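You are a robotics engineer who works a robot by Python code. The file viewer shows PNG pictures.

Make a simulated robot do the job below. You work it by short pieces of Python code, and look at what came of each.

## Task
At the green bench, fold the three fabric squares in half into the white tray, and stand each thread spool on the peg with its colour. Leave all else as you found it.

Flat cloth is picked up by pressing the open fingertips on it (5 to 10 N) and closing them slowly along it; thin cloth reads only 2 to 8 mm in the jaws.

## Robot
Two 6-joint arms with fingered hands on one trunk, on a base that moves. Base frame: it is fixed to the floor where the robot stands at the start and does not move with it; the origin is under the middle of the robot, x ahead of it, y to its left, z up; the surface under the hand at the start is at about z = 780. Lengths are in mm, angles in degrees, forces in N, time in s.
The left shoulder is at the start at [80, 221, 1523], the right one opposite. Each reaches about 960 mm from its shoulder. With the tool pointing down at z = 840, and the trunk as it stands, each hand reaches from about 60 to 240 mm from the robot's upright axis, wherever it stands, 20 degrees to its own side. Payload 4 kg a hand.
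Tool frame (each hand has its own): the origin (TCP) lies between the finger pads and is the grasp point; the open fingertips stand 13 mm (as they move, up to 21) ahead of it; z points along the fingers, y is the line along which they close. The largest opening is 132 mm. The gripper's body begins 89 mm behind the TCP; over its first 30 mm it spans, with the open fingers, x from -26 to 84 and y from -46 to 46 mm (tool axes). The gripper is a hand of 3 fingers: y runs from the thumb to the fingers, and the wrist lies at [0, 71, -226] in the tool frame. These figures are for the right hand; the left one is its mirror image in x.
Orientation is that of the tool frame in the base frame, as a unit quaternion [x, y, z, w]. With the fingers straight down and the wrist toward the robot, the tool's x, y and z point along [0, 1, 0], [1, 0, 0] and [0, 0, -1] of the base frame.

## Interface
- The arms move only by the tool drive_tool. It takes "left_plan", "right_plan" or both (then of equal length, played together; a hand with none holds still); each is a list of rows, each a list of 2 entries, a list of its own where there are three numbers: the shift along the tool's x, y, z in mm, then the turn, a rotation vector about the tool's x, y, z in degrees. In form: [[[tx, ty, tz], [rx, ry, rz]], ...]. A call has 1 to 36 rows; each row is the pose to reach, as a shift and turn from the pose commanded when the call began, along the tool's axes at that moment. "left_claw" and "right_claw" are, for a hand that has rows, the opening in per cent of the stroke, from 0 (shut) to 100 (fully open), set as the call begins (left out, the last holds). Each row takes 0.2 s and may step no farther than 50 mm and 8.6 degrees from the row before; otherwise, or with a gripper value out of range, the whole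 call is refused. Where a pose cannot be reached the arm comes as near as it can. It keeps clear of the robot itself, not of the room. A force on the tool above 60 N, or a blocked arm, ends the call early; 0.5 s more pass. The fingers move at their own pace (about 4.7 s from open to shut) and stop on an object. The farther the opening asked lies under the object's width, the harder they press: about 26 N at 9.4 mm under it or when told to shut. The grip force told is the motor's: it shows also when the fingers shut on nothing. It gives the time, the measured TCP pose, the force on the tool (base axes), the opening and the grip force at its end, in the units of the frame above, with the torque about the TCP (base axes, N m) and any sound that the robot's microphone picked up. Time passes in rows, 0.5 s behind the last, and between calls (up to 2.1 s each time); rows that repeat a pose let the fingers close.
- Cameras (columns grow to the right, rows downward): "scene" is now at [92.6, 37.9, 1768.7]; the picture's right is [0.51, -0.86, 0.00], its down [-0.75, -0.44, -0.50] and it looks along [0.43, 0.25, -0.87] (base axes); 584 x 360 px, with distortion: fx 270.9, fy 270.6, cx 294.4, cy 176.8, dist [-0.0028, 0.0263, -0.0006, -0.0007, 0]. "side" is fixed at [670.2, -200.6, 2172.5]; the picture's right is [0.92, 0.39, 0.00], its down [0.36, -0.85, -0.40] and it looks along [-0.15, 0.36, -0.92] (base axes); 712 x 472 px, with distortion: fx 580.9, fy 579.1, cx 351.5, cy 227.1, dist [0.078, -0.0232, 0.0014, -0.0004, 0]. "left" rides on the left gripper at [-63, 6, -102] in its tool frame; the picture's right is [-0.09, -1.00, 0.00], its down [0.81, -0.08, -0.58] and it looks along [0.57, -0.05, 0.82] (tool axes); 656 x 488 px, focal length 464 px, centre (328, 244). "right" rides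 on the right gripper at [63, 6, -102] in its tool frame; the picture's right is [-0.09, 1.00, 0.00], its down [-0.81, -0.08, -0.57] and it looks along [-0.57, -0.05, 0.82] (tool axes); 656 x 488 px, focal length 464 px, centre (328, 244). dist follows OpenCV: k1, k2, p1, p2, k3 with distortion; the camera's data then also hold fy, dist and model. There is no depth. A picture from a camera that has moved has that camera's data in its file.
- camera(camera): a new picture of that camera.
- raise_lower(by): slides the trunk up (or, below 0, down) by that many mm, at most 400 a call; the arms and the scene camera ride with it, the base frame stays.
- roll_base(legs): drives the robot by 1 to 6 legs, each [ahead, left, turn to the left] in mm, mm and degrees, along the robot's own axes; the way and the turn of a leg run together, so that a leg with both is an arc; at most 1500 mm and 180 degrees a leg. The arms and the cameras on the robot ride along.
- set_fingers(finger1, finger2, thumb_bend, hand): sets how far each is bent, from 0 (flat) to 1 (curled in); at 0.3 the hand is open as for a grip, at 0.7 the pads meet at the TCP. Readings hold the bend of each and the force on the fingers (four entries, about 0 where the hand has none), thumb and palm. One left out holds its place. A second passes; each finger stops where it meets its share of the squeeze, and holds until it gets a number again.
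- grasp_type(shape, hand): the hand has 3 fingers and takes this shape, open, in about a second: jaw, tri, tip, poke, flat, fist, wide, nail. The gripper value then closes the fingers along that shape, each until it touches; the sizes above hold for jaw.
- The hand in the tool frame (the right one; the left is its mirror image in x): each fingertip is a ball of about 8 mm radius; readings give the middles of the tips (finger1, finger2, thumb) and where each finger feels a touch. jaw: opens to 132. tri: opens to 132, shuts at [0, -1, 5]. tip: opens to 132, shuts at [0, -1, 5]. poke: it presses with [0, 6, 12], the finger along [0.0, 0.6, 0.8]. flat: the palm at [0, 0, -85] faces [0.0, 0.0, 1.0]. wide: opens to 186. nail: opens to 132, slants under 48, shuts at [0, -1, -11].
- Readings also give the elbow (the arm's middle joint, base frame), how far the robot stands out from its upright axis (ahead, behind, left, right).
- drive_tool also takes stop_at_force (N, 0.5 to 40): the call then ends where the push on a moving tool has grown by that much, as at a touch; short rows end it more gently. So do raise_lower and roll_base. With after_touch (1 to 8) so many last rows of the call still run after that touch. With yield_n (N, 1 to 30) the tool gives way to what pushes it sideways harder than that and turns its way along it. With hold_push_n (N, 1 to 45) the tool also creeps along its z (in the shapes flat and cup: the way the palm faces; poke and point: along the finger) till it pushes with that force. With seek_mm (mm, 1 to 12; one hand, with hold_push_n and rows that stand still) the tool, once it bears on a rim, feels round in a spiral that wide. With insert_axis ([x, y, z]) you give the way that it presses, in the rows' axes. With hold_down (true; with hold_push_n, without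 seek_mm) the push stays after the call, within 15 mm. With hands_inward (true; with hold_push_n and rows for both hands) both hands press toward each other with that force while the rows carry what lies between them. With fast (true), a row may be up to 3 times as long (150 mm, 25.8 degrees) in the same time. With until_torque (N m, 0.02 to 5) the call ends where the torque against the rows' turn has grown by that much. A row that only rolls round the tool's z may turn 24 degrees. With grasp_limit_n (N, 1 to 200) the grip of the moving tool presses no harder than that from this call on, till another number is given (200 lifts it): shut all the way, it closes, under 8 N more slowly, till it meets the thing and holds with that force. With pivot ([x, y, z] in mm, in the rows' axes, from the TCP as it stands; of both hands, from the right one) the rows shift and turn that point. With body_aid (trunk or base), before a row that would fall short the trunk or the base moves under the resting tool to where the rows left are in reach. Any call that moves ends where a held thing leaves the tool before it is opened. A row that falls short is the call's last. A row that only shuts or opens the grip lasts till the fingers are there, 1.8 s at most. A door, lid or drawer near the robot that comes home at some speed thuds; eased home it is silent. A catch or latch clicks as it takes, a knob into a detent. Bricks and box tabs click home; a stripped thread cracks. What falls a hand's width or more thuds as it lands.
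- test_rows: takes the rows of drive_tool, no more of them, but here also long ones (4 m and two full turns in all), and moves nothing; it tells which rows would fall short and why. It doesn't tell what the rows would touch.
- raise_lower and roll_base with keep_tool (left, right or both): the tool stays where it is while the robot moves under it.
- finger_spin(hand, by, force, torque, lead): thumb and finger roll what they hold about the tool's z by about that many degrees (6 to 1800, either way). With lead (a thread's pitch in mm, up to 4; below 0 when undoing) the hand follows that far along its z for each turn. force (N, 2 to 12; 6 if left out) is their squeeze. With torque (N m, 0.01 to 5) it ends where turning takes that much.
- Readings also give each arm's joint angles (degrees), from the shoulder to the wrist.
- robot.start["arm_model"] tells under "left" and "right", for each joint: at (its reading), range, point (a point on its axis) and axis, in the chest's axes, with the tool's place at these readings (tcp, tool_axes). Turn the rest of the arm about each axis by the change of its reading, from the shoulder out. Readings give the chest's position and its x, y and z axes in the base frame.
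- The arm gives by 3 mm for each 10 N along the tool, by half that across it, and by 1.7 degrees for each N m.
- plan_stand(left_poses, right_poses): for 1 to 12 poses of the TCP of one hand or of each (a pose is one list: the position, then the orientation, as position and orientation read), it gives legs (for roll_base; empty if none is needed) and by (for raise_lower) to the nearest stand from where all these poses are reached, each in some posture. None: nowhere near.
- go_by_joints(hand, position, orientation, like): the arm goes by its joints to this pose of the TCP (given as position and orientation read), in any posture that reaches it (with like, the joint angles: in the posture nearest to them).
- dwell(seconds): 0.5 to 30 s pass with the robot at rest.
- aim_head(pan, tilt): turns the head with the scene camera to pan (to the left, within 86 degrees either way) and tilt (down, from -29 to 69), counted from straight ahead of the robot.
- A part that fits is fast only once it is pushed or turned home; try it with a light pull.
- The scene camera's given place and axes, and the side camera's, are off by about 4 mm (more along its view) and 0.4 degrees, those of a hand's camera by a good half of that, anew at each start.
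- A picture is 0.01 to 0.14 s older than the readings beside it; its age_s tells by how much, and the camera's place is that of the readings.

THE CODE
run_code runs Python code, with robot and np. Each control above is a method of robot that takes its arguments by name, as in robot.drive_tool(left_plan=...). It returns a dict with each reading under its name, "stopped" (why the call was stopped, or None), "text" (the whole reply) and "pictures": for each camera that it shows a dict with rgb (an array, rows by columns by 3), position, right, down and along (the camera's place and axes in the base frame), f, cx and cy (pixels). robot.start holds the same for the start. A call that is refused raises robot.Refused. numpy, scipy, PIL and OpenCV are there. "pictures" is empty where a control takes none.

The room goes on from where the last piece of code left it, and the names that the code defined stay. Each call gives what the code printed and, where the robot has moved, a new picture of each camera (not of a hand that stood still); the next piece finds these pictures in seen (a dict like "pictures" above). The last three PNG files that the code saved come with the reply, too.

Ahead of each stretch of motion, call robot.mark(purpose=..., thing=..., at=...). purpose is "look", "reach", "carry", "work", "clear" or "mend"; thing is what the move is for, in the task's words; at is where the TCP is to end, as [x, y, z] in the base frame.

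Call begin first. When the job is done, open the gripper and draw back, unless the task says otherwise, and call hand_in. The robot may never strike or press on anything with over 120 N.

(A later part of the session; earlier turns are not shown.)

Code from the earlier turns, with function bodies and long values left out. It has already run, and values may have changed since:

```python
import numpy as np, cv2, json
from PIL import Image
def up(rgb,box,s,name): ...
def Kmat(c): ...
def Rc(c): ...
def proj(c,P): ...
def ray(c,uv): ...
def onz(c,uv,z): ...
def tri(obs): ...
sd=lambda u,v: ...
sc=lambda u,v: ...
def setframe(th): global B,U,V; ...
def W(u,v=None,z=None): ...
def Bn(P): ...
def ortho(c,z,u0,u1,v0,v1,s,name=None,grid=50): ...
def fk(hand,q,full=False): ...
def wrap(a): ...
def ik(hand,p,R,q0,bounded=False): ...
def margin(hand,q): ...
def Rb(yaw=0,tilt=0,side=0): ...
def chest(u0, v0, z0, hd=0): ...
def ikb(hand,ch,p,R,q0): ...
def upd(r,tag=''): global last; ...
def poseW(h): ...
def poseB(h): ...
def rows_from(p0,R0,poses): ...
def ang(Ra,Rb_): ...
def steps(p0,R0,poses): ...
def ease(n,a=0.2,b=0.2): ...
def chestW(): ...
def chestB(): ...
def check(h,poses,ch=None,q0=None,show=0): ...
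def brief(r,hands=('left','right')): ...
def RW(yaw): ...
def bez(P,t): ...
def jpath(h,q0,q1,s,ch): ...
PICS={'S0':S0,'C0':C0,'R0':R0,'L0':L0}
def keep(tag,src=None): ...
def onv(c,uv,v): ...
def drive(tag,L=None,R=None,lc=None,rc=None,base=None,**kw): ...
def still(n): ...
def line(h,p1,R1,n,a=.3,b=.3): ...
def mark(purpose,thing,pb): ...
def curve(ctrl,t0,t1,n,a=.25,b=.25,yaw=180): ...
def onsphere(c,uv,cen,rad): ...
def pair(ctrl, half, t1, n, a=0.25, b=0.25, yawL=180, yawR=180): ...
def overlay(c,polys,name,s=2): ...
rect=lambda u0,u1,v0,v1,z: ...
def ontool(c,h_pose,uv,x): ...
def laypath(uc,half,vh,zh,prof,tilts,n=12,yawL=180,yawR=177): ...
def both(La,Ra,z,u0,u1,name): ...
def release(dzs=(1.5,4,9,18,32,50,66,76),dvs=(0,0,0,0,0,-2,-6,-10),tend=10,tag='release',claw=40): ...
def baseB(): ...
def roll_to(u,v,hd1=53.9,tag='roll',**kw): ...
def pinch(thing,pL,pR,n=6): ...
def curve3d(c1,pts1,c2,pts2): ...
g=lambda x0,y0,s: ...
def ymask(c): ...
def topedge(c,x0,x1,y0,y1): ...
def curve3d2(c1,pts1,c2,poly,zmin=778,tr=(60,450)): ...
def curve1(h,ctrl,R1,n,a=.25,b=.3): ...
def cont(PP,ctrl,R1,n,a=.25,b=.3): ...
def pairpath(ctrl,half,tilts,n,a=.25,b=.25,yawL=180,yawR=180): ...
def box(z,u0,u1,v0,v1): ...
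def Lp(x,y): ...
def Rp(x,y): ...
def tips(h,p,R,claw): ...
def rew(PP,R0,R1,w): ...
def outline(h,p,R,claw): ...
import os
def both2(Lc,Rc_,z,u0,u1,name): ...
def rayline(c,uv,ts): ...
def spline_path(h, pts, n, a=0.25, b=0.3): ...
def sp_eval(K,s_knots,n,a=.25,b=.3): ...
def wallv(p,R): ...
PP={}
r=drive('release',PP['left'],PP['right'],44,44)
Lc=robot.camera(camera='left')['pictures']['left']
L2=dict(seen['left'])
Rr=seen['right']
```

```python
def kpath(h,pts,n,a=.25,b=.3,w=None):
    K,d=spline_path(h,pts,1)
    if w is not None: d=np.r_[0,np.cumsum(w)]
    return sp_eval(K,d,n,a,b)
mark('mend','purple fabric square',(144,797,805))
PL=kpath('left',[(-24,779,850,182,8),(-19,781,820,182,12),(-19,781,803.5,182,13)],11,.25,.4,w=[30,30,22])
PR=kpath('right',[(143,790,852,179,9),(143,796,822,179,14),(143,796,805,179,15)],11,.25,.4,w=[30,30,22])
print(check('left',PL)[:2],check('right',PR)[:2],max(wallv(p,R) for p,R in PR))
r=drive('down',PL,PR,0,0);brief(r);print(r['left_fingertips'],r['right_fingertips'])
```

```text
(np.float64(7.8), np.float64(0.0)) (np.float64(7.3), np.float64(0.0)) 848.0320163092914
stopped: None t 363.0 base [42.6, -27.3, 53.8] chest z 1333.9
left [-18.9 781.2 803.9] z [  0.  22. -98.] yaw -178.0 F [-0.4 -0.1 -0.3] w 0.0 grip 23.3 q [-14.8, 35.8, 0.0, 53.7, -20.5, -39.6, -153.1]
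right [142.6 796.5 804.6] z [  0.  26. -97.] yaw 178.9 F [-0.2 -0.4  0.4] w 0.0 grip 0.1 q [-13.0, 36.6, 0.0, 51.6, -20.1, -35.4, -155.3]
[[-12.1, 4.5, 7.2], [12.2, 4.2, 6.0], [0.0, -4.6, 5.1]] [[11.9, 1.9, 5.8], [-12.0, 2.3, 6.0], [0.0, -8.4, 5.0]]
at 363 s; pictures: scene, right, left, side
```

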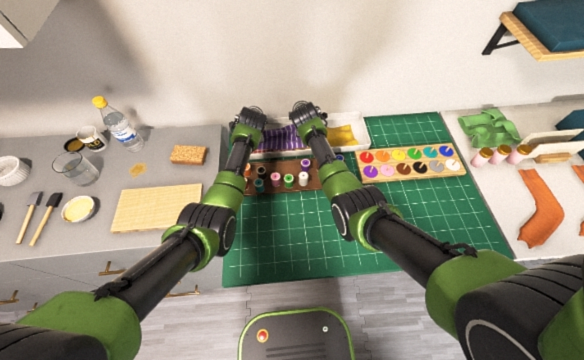

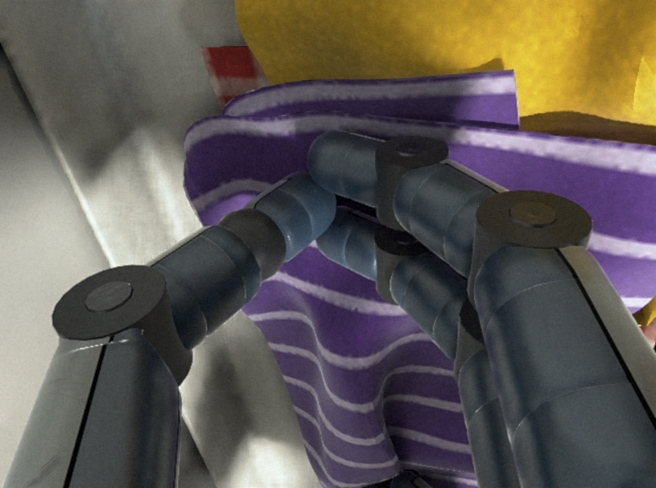

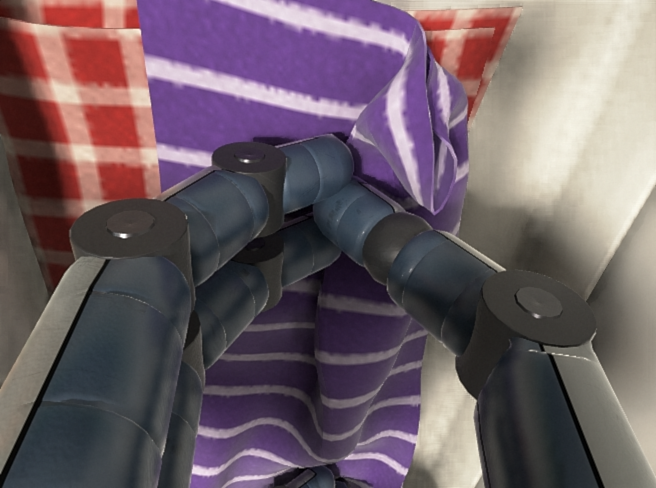

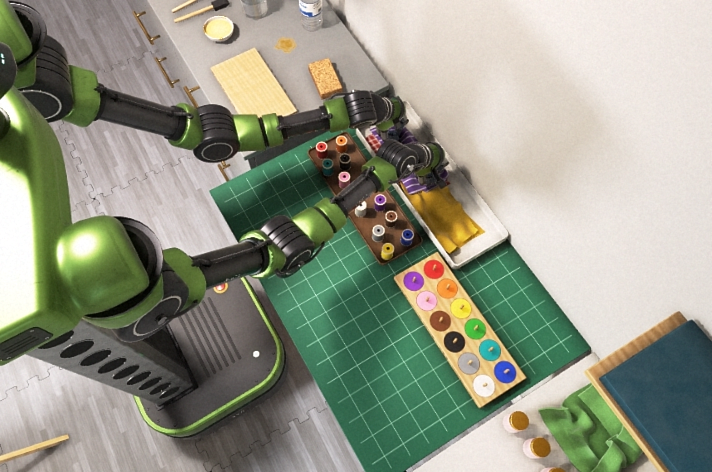

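```python
mark('mend','purple fabric square',(148,821,802))
PL=kpath('left',[(-21,792,802.6,182,16),(-24,820,802,182,25)],8,.25,.3)
PR=kpath('right',[(144,803,803,179,17),(148,821,801.8,179,25)],8,.25,.3)
print(check('left',PL)[:2],check('right',PR)[:2],max(wallv(p,R) for p,R in PR))
r=drive('stroke',PL,PR);brief(r);print(r['left_mean force'] if 'left_mean force' in r else '')
```

```text
(np.float64(19.5), np.float64(0.0)) (np.float64(17.4), np.float64(0.0)) 857.2718338140501
stopped: None t 365.6 base [42.6, -27.3, 53.8] chest z 1333.9
left [-24.1 820.1 801.9] z [ -1.  43. -90.] yaw -177.6 F [-0.9  0.5 -0.7] w 0.0 grip 25.9 q [-14.6, 36.3, 0.0, 47.2, -39.4, -23.9, -135.4]
right [148.1 821.  801.4] z [ -0.  42. -91.] yaw 178.9 F [-0.  -1.1 -0.2] w 0.0 grip 25.9 q [-12.4, 35.4, 0.0, 48.8, -31.5, -22.6, -144.4]
at 366 s; pictures: scene, right, left, side
```

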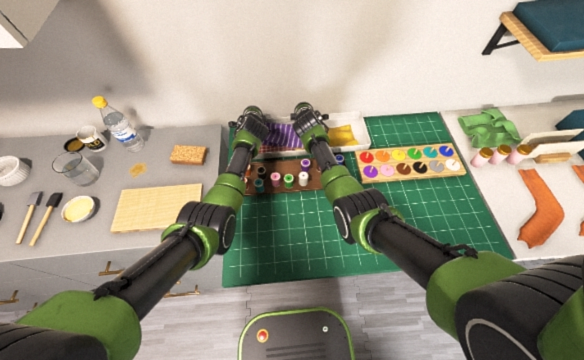

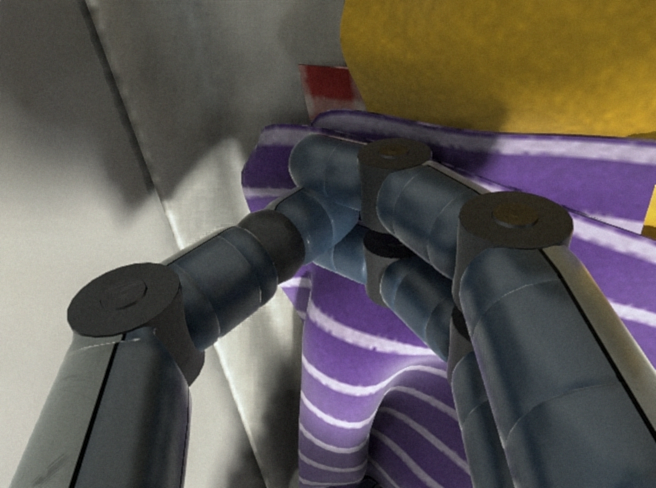

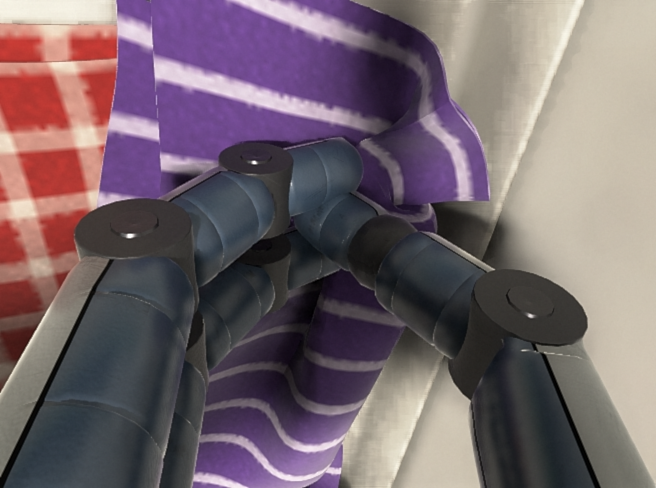

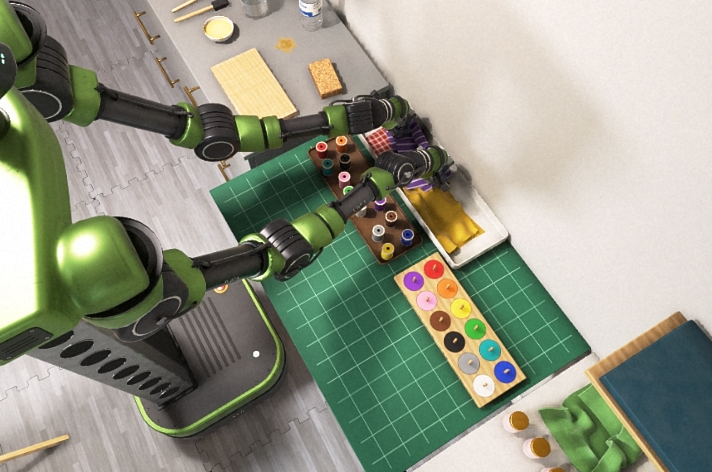

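```python
keep('79')
S2=dict(seen['side']);S2['position']=seen['side']['position']+W([6,0,0])
ortho(S2,795,-110,230,680,880,3,'a.png');ortho(seen['scene'],795,-110,230,680,880,3,'b.png')
both2(seen['left'],seen['right'],793,-110,230,'c.png')
```

```text
at 366 s; pictures: a.png, b.png, c.png
```

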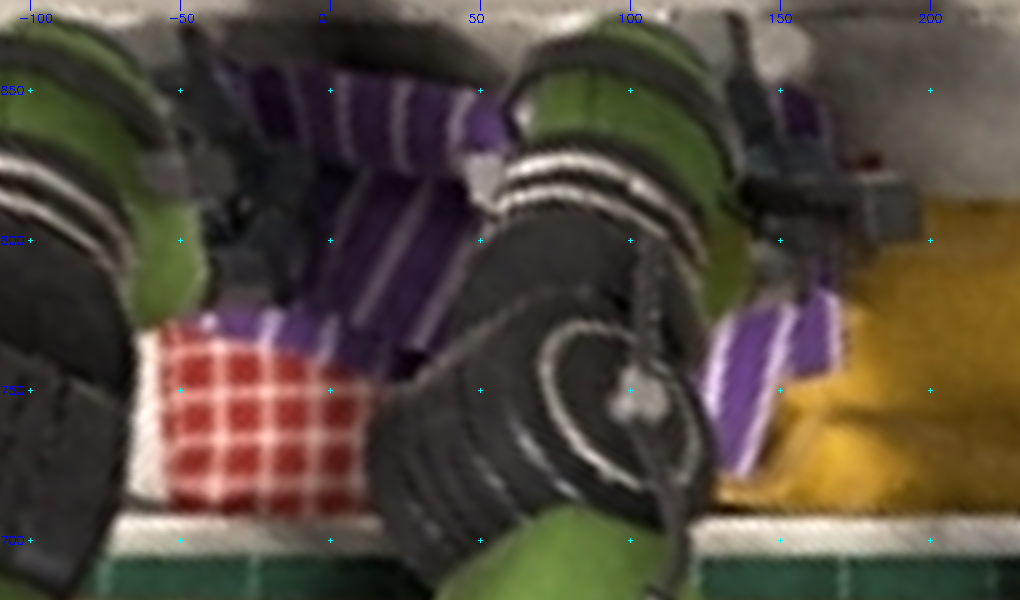

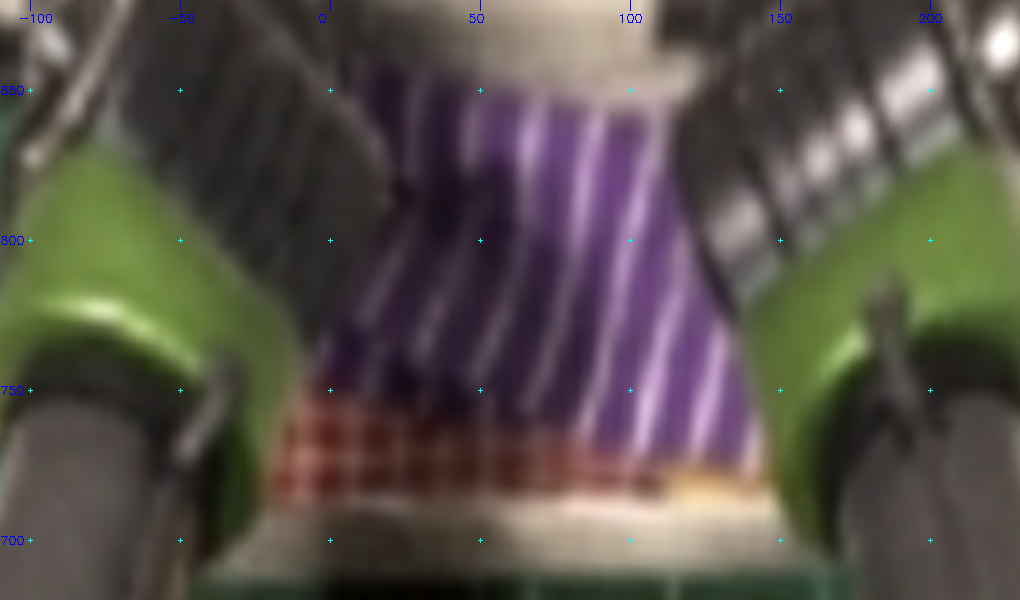

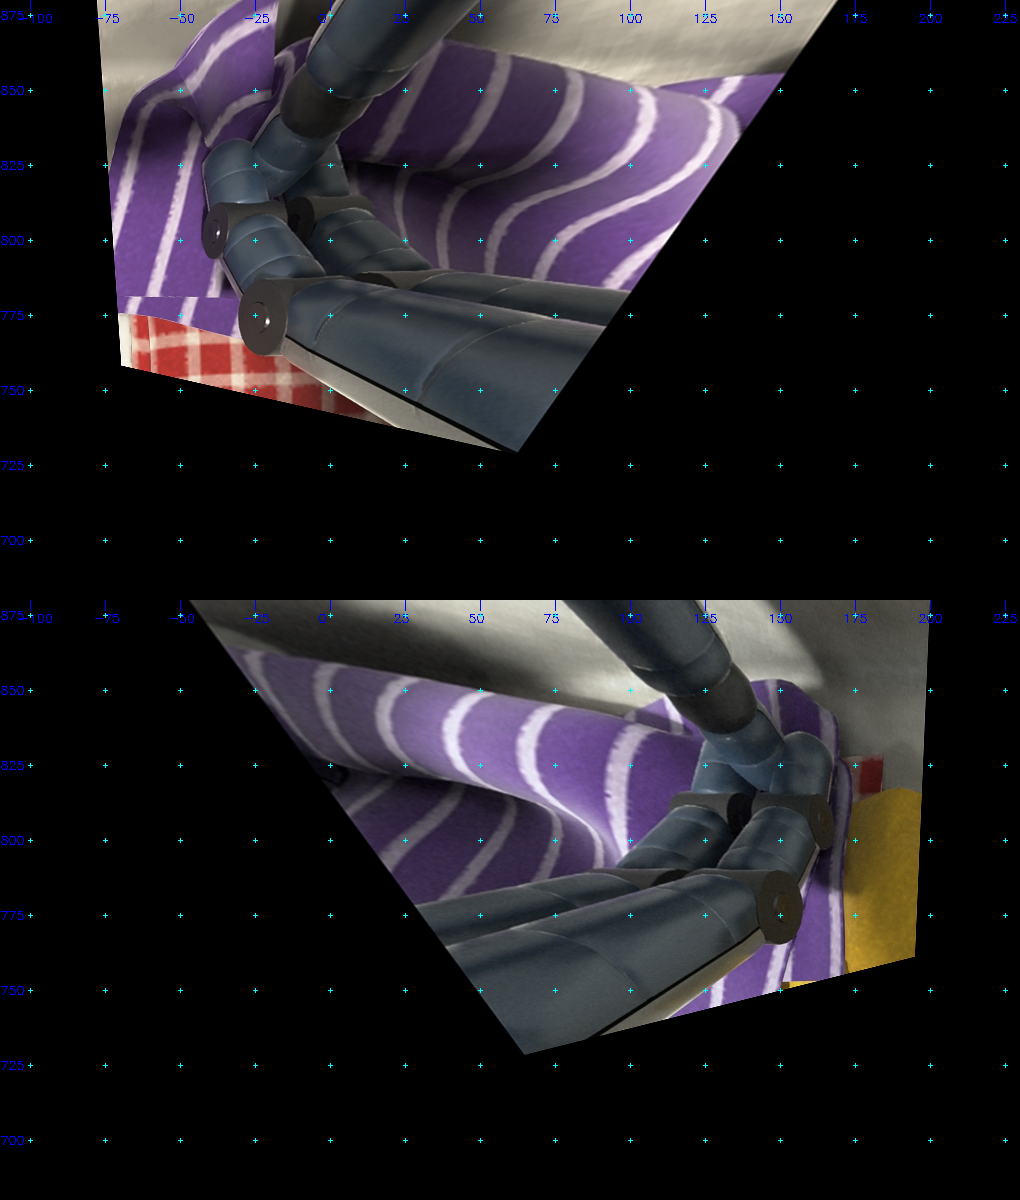

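```python
mark('mend','purple fabric square',(-22,802,800))
p0,R0=poseB('left')
PL=[(p0,R0)]*3+[(p0+np.array([2,-20,0])*s,R0) for s in ease(5,.3,.3)]
r=drive('drag',PL,None,hold_push_n=2.5);brief(r,('left',))
Lc=robot.camera(camera='left')['pictures']['left'];Rr=robot.camera(camera='right')['pictures']['right'];Sx=robot.camera(camera='side')['pictures']['side']
S2=dict(Sx);S2['position']=Sx['position']+W([6,0,0])
ortho(S2,795,-110,230,680,880,3,'a.png')
both2(Lc,Rr,793,-110,230,'c.png')
```

```text
stopped: None t 367.9 base [42.6, -27.3, 53.8] chest z 1334.0
left [-21.3 805.9 797.6] z [ -0.  43. -90.] yaw -177.6 F [-1.6  3.2  5.1] w 0.0 grip 25.6 q [-15.2, 33.3, 0.0, 51.4, -39.2, -25.0, -135.7]
at 368 s; pictures: scene, left, side, a.png, c.png
```

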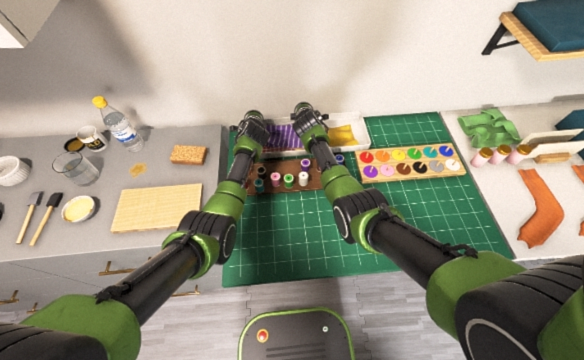

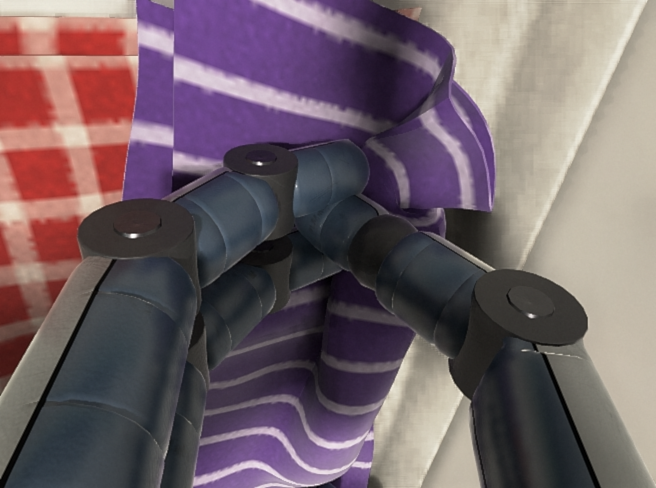

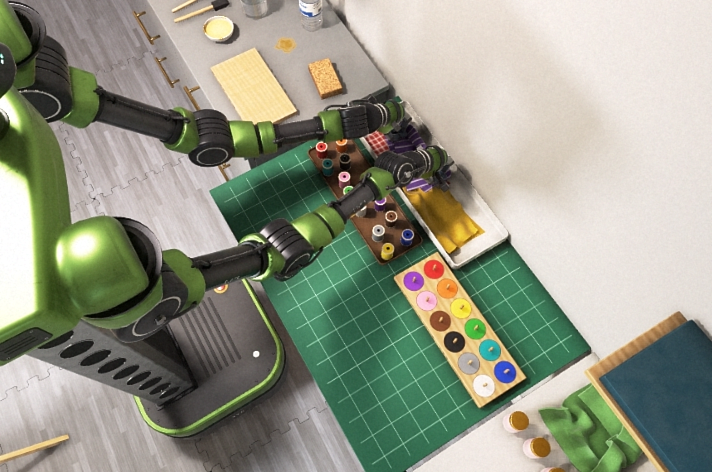

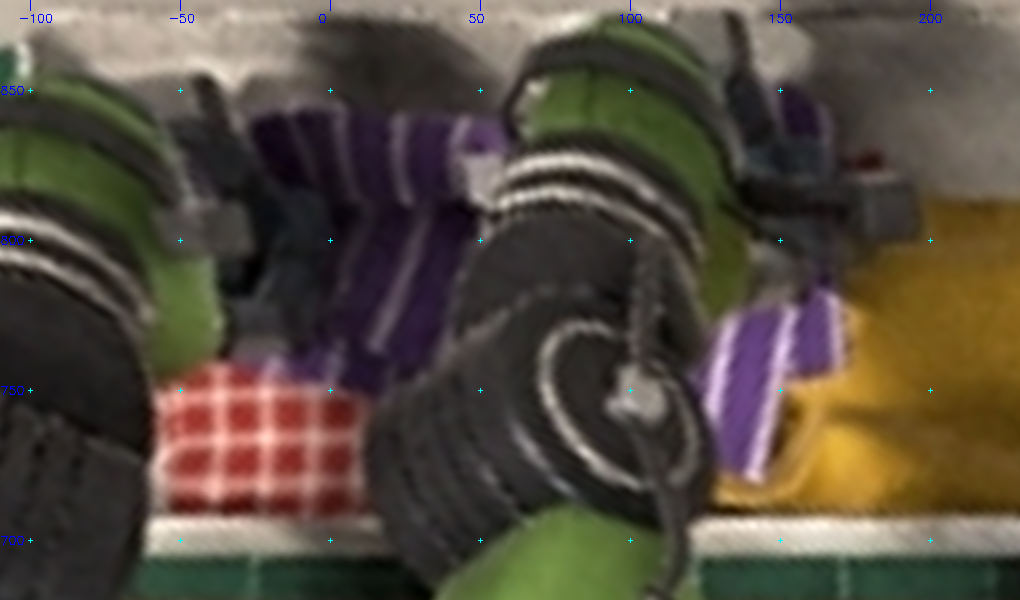

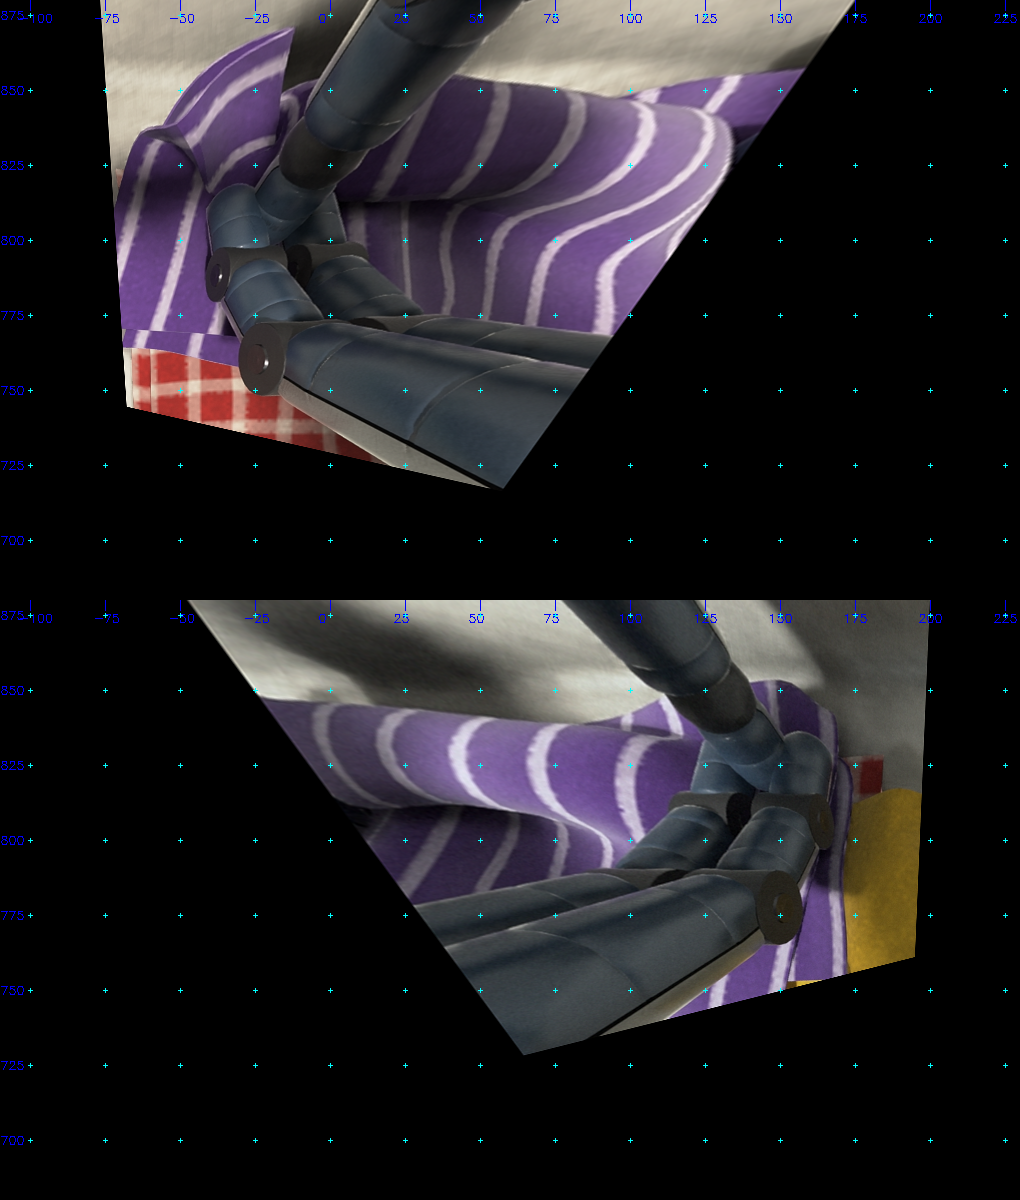

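```python
keep('80')
def Sfix(S): 
    S2=dict(S);S2['position']=S['position']+W([6,0,0]);return S2
ims=[ortho(Sfix(PICS['S'+t]),792,-80,30,700,780,6,None) for t in('79','80')]
ims2=[ortho(PICS['L'+t],790,-80,30,700,780,6,None) for t in('78','80')]
Image.fromarray(np.vstack([np.hstack(ims),np.hstack(ims2)])).save('a.png')
```

```text
at 368 s; pictures: a.png
```

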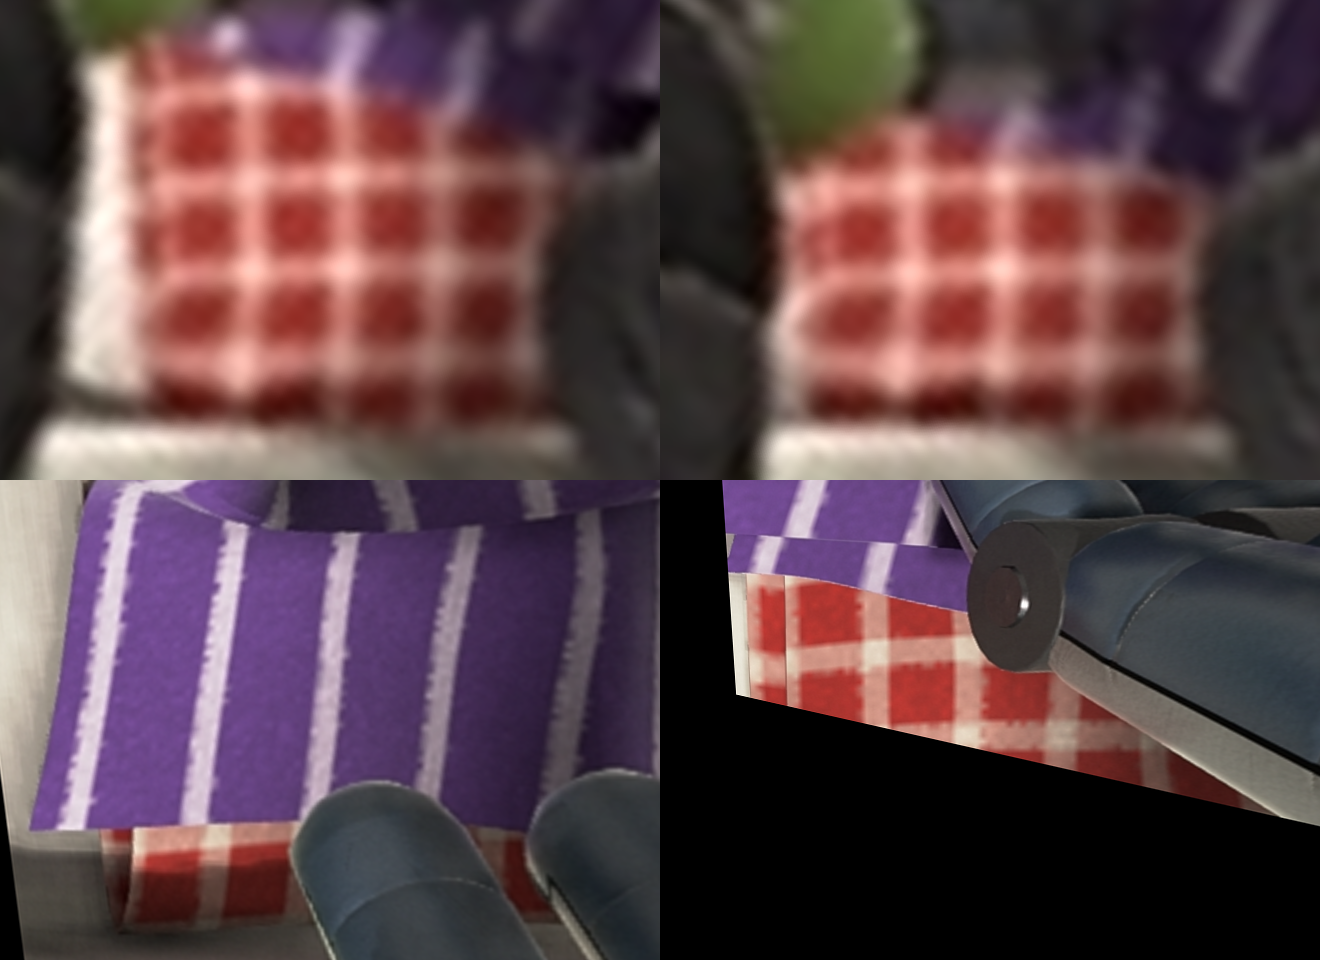

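```python
mark('mend','purple fabric square',(-19,763,799))
p0,R0=poseB('left')
PL=line('left',p0+[2,-43,1.3],Rb(182,5),9,.25,.3)
print(check('left',PL)[:2])
r=drive('drag',PL,None,hold_push_n=2.5);brief(r,('left',));print(r['left_fingertips'],r['left_bend'])
Lc=robot.camera(camera='left')['pictures']['left'];Rr=robot.camera(camera='right')['pictures']['right'];Sx=robot.camera(camera='side')['pictures']['side']
ortho(Sfix(Sx),795,-110,230,680,880,3,'a.png')
both2(Lc,Rr,793,-110,230,'c.png')
```

```text
(np.float64(15.1), np.float64(0.0))
stopped: None t 370.9 base [42.6, -27.3, 53.8] chest z 1333.9
left [-19.5 763.5 797.7] z [   0.    9. -100.] yaw -178.0 F [1.1 2.3 4.3] w 0.0 grip 26.2 q [-14.5, 37.8, 0.0, 51.4, -16.1, -46.1, -156.7]
[[-12.0, 0.2, 3.1], [12.2, 0.9, 4.4], [-0.4, 1.7, 1.8]] [0.73, 0.73, 0.7]
at 371 s; pictures: scene, left, side, a.png, c.png
```

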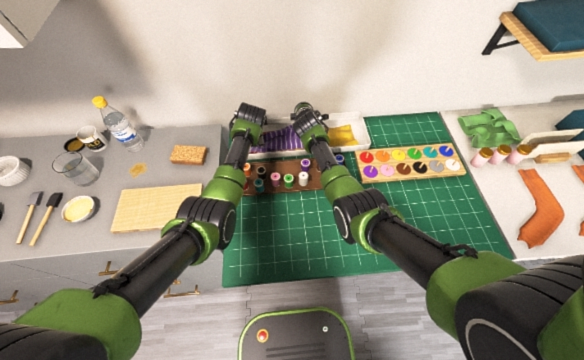

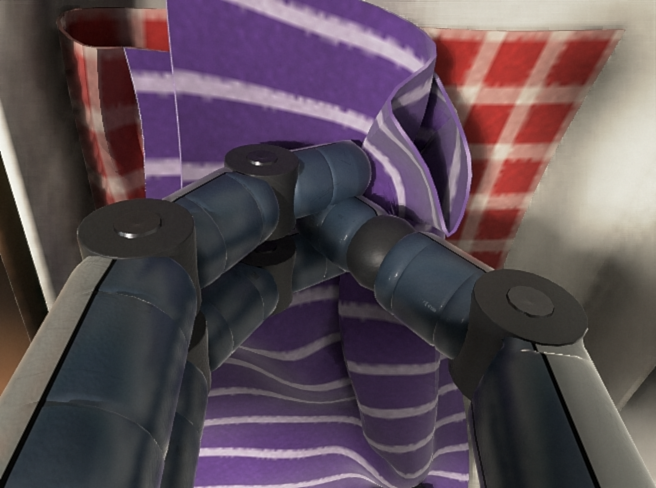

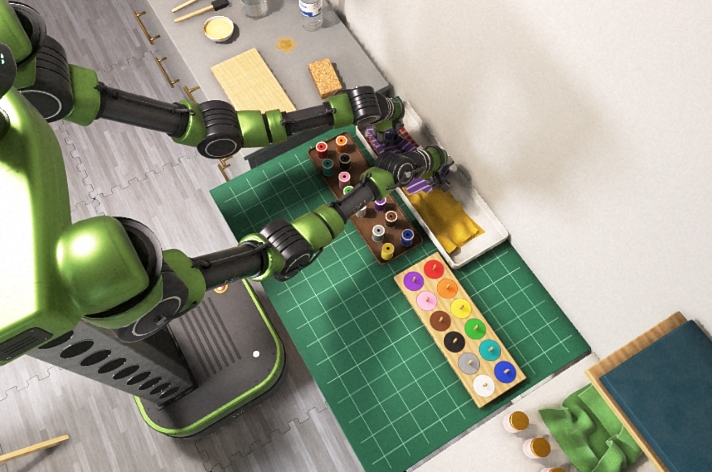

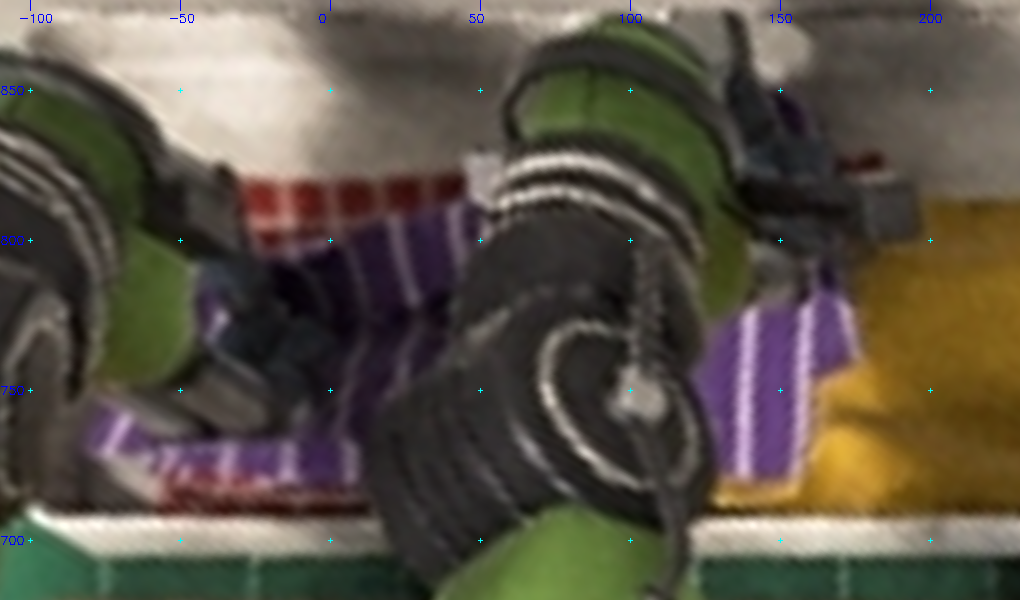

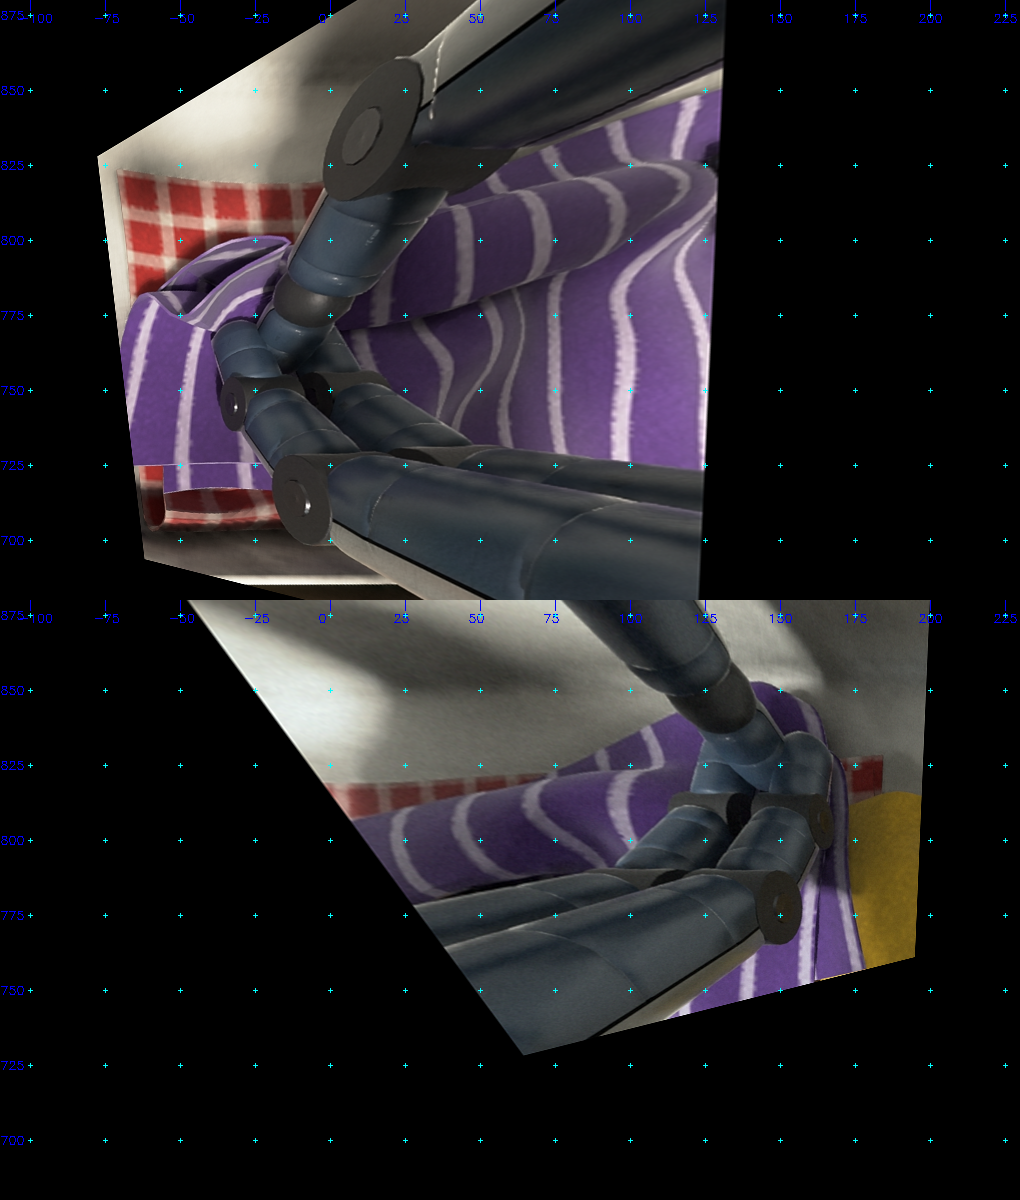

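```python
keep('81')
ims=[]
for t in('78','81'):
    ortho(PICS['L'+t],788,-90,20,690,840,6,'/tmp/t.png',grid=25);ims.append(np.array(Image.open('/tmp/t.png')))
os.remove('/tmp/t.png')
Image.fromarray(np.hstack(ims)).save('a.png')
up(seen['left']['rgb'],(40,0,240,220),5,'b.png')
up(seen['left']['rgb'],(340,0,640,280),4,'c.png')
```

```text
at 371 s; pictures: a.png, b.png, c.png
```

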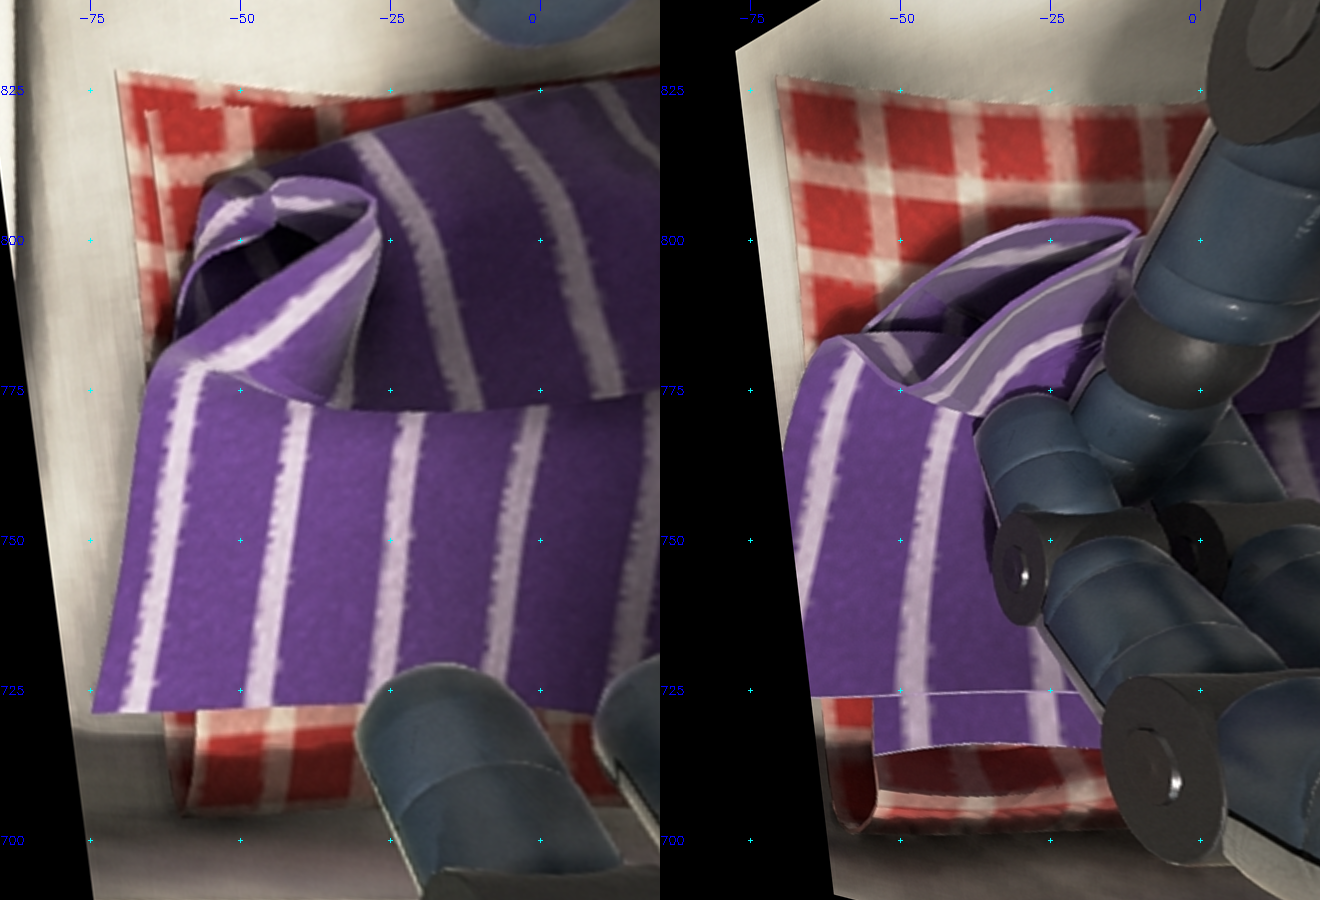

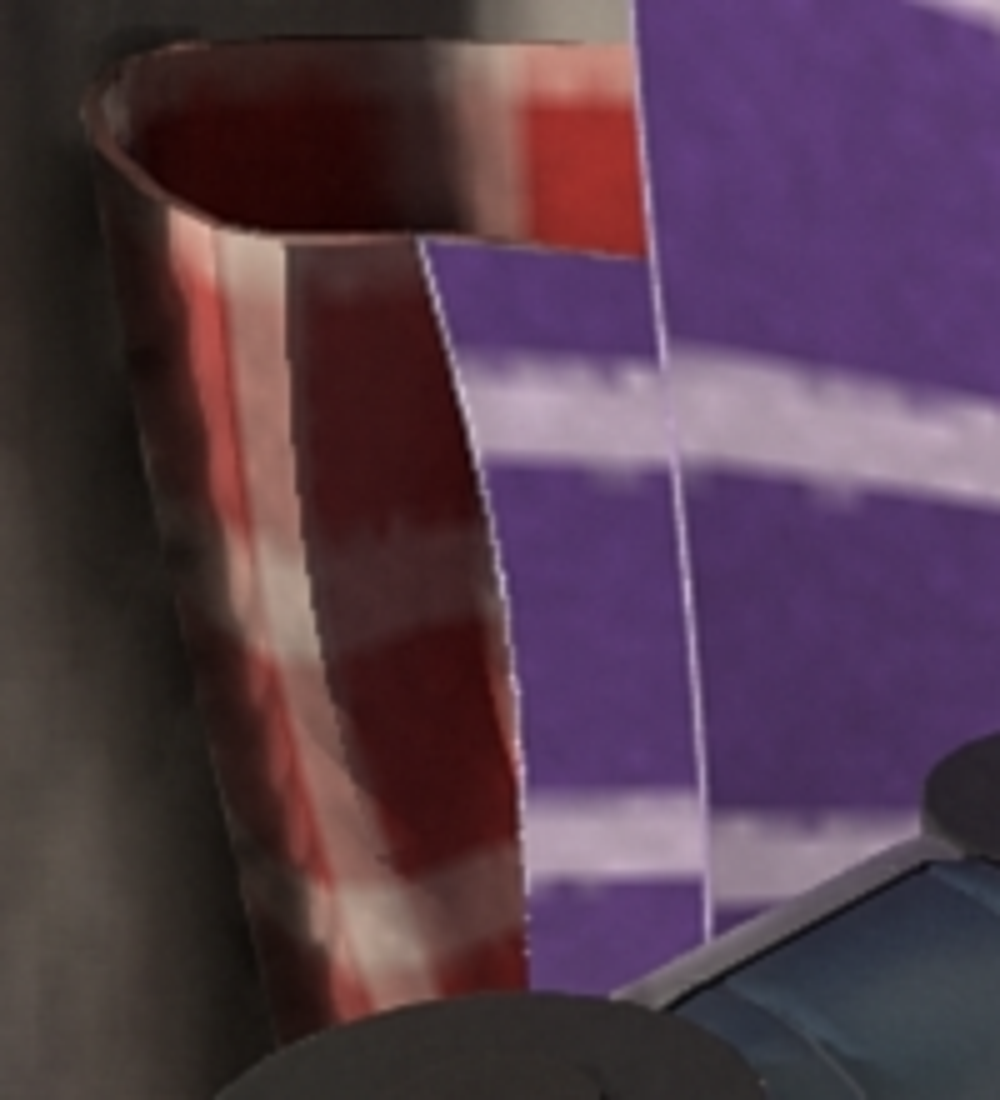

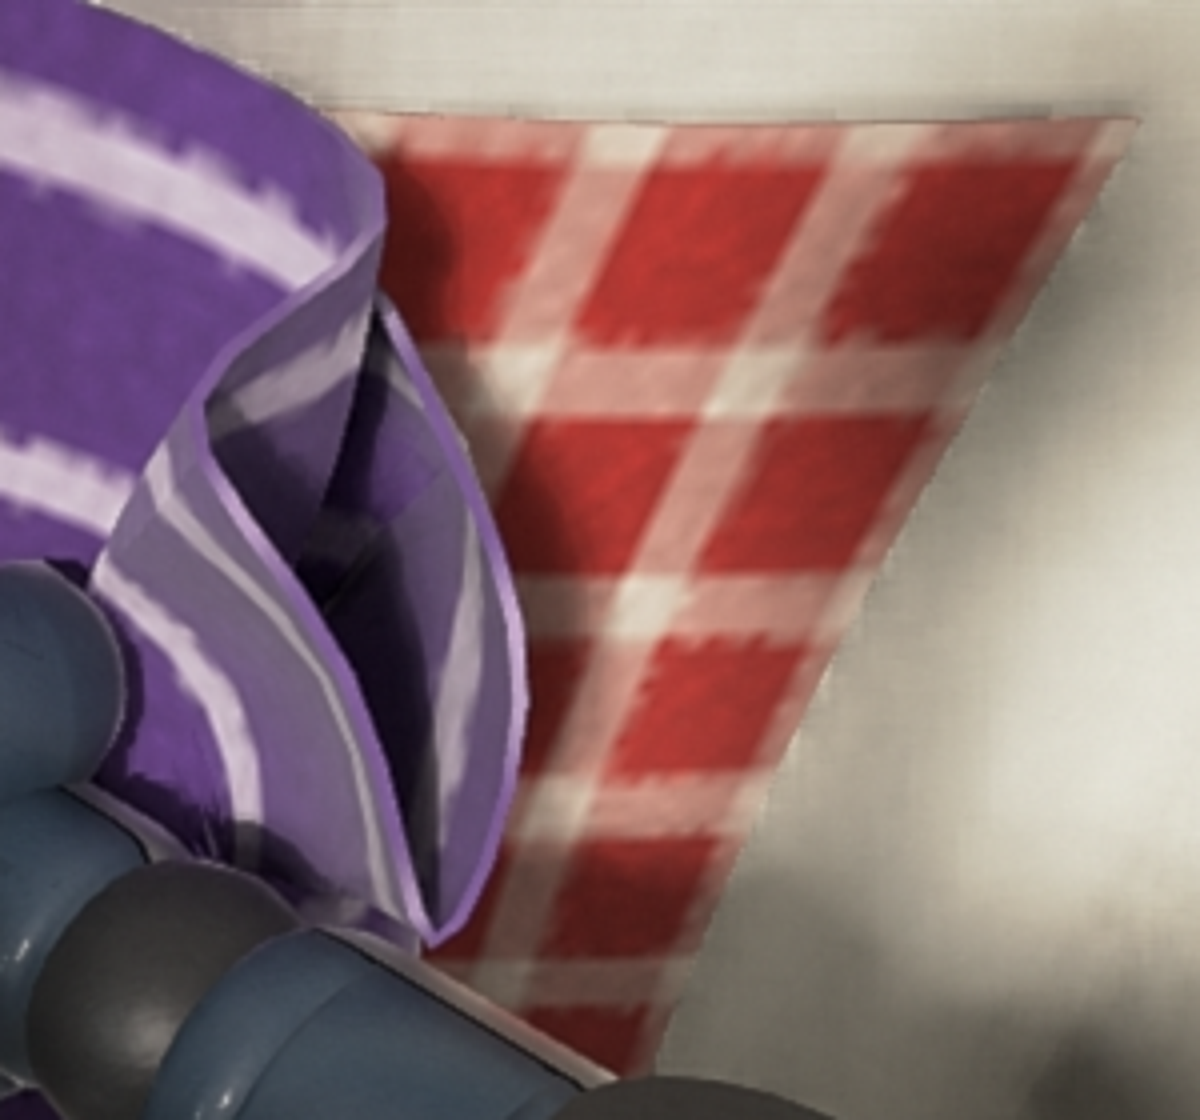

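```python
mark('mend','red fabric square',(-21,806,798))
p0,R0=poseB('left')
PL=line('left',p0+[-2,43,0],Rb(182,22),9,.25,.3)
print(check('left',PL)[:2],max(wallv(p,R) for p,R in PL))
r=drive('drag',PL,None,hold_push_n=4);brief(r,('left',));print(r['left_fingertips'],r['left_bend'])
Lc=robot.camera(camera='left')['pictures']['left'];Sx=robot.camera(camera='side')['pictures']['side']
ims=[ortho(Sfix(c),792,-80,30,695,780,6,None) for c in(PICS['S79'],Sx)]
ims2=[ortho(c,790,-80,30,720,805,6,None) for c in(PICS['L80'],Lc)]
Image.fromarray(np.vstack([np.hstack(ims),np.hstack(ims2)])).save('a.png')
```

```text
(np.float64(15.5), np.float64(0.0)) 847.083088274195
stopped: None t 374.0 base [42.6, -27.3, 53.8] chest z 1333.9
left [-21.3 804.  797.2] z [  0.  37. -93.] yaw -178.0 F [-0.7 -1.3  2.4] w 0.0 grip 26.1 q [-14.7, 35.2, 0.0, 50.0, -31.3, -28.1, -143.1]
[[-12.0, 0.2, 3.1], [12.2, 0.9, 4.4], [-0.3, 2.6, 2.0]] [0.73, 0.73, 0.7]
at 374 s; pictures: scene, left, side, a.png
```

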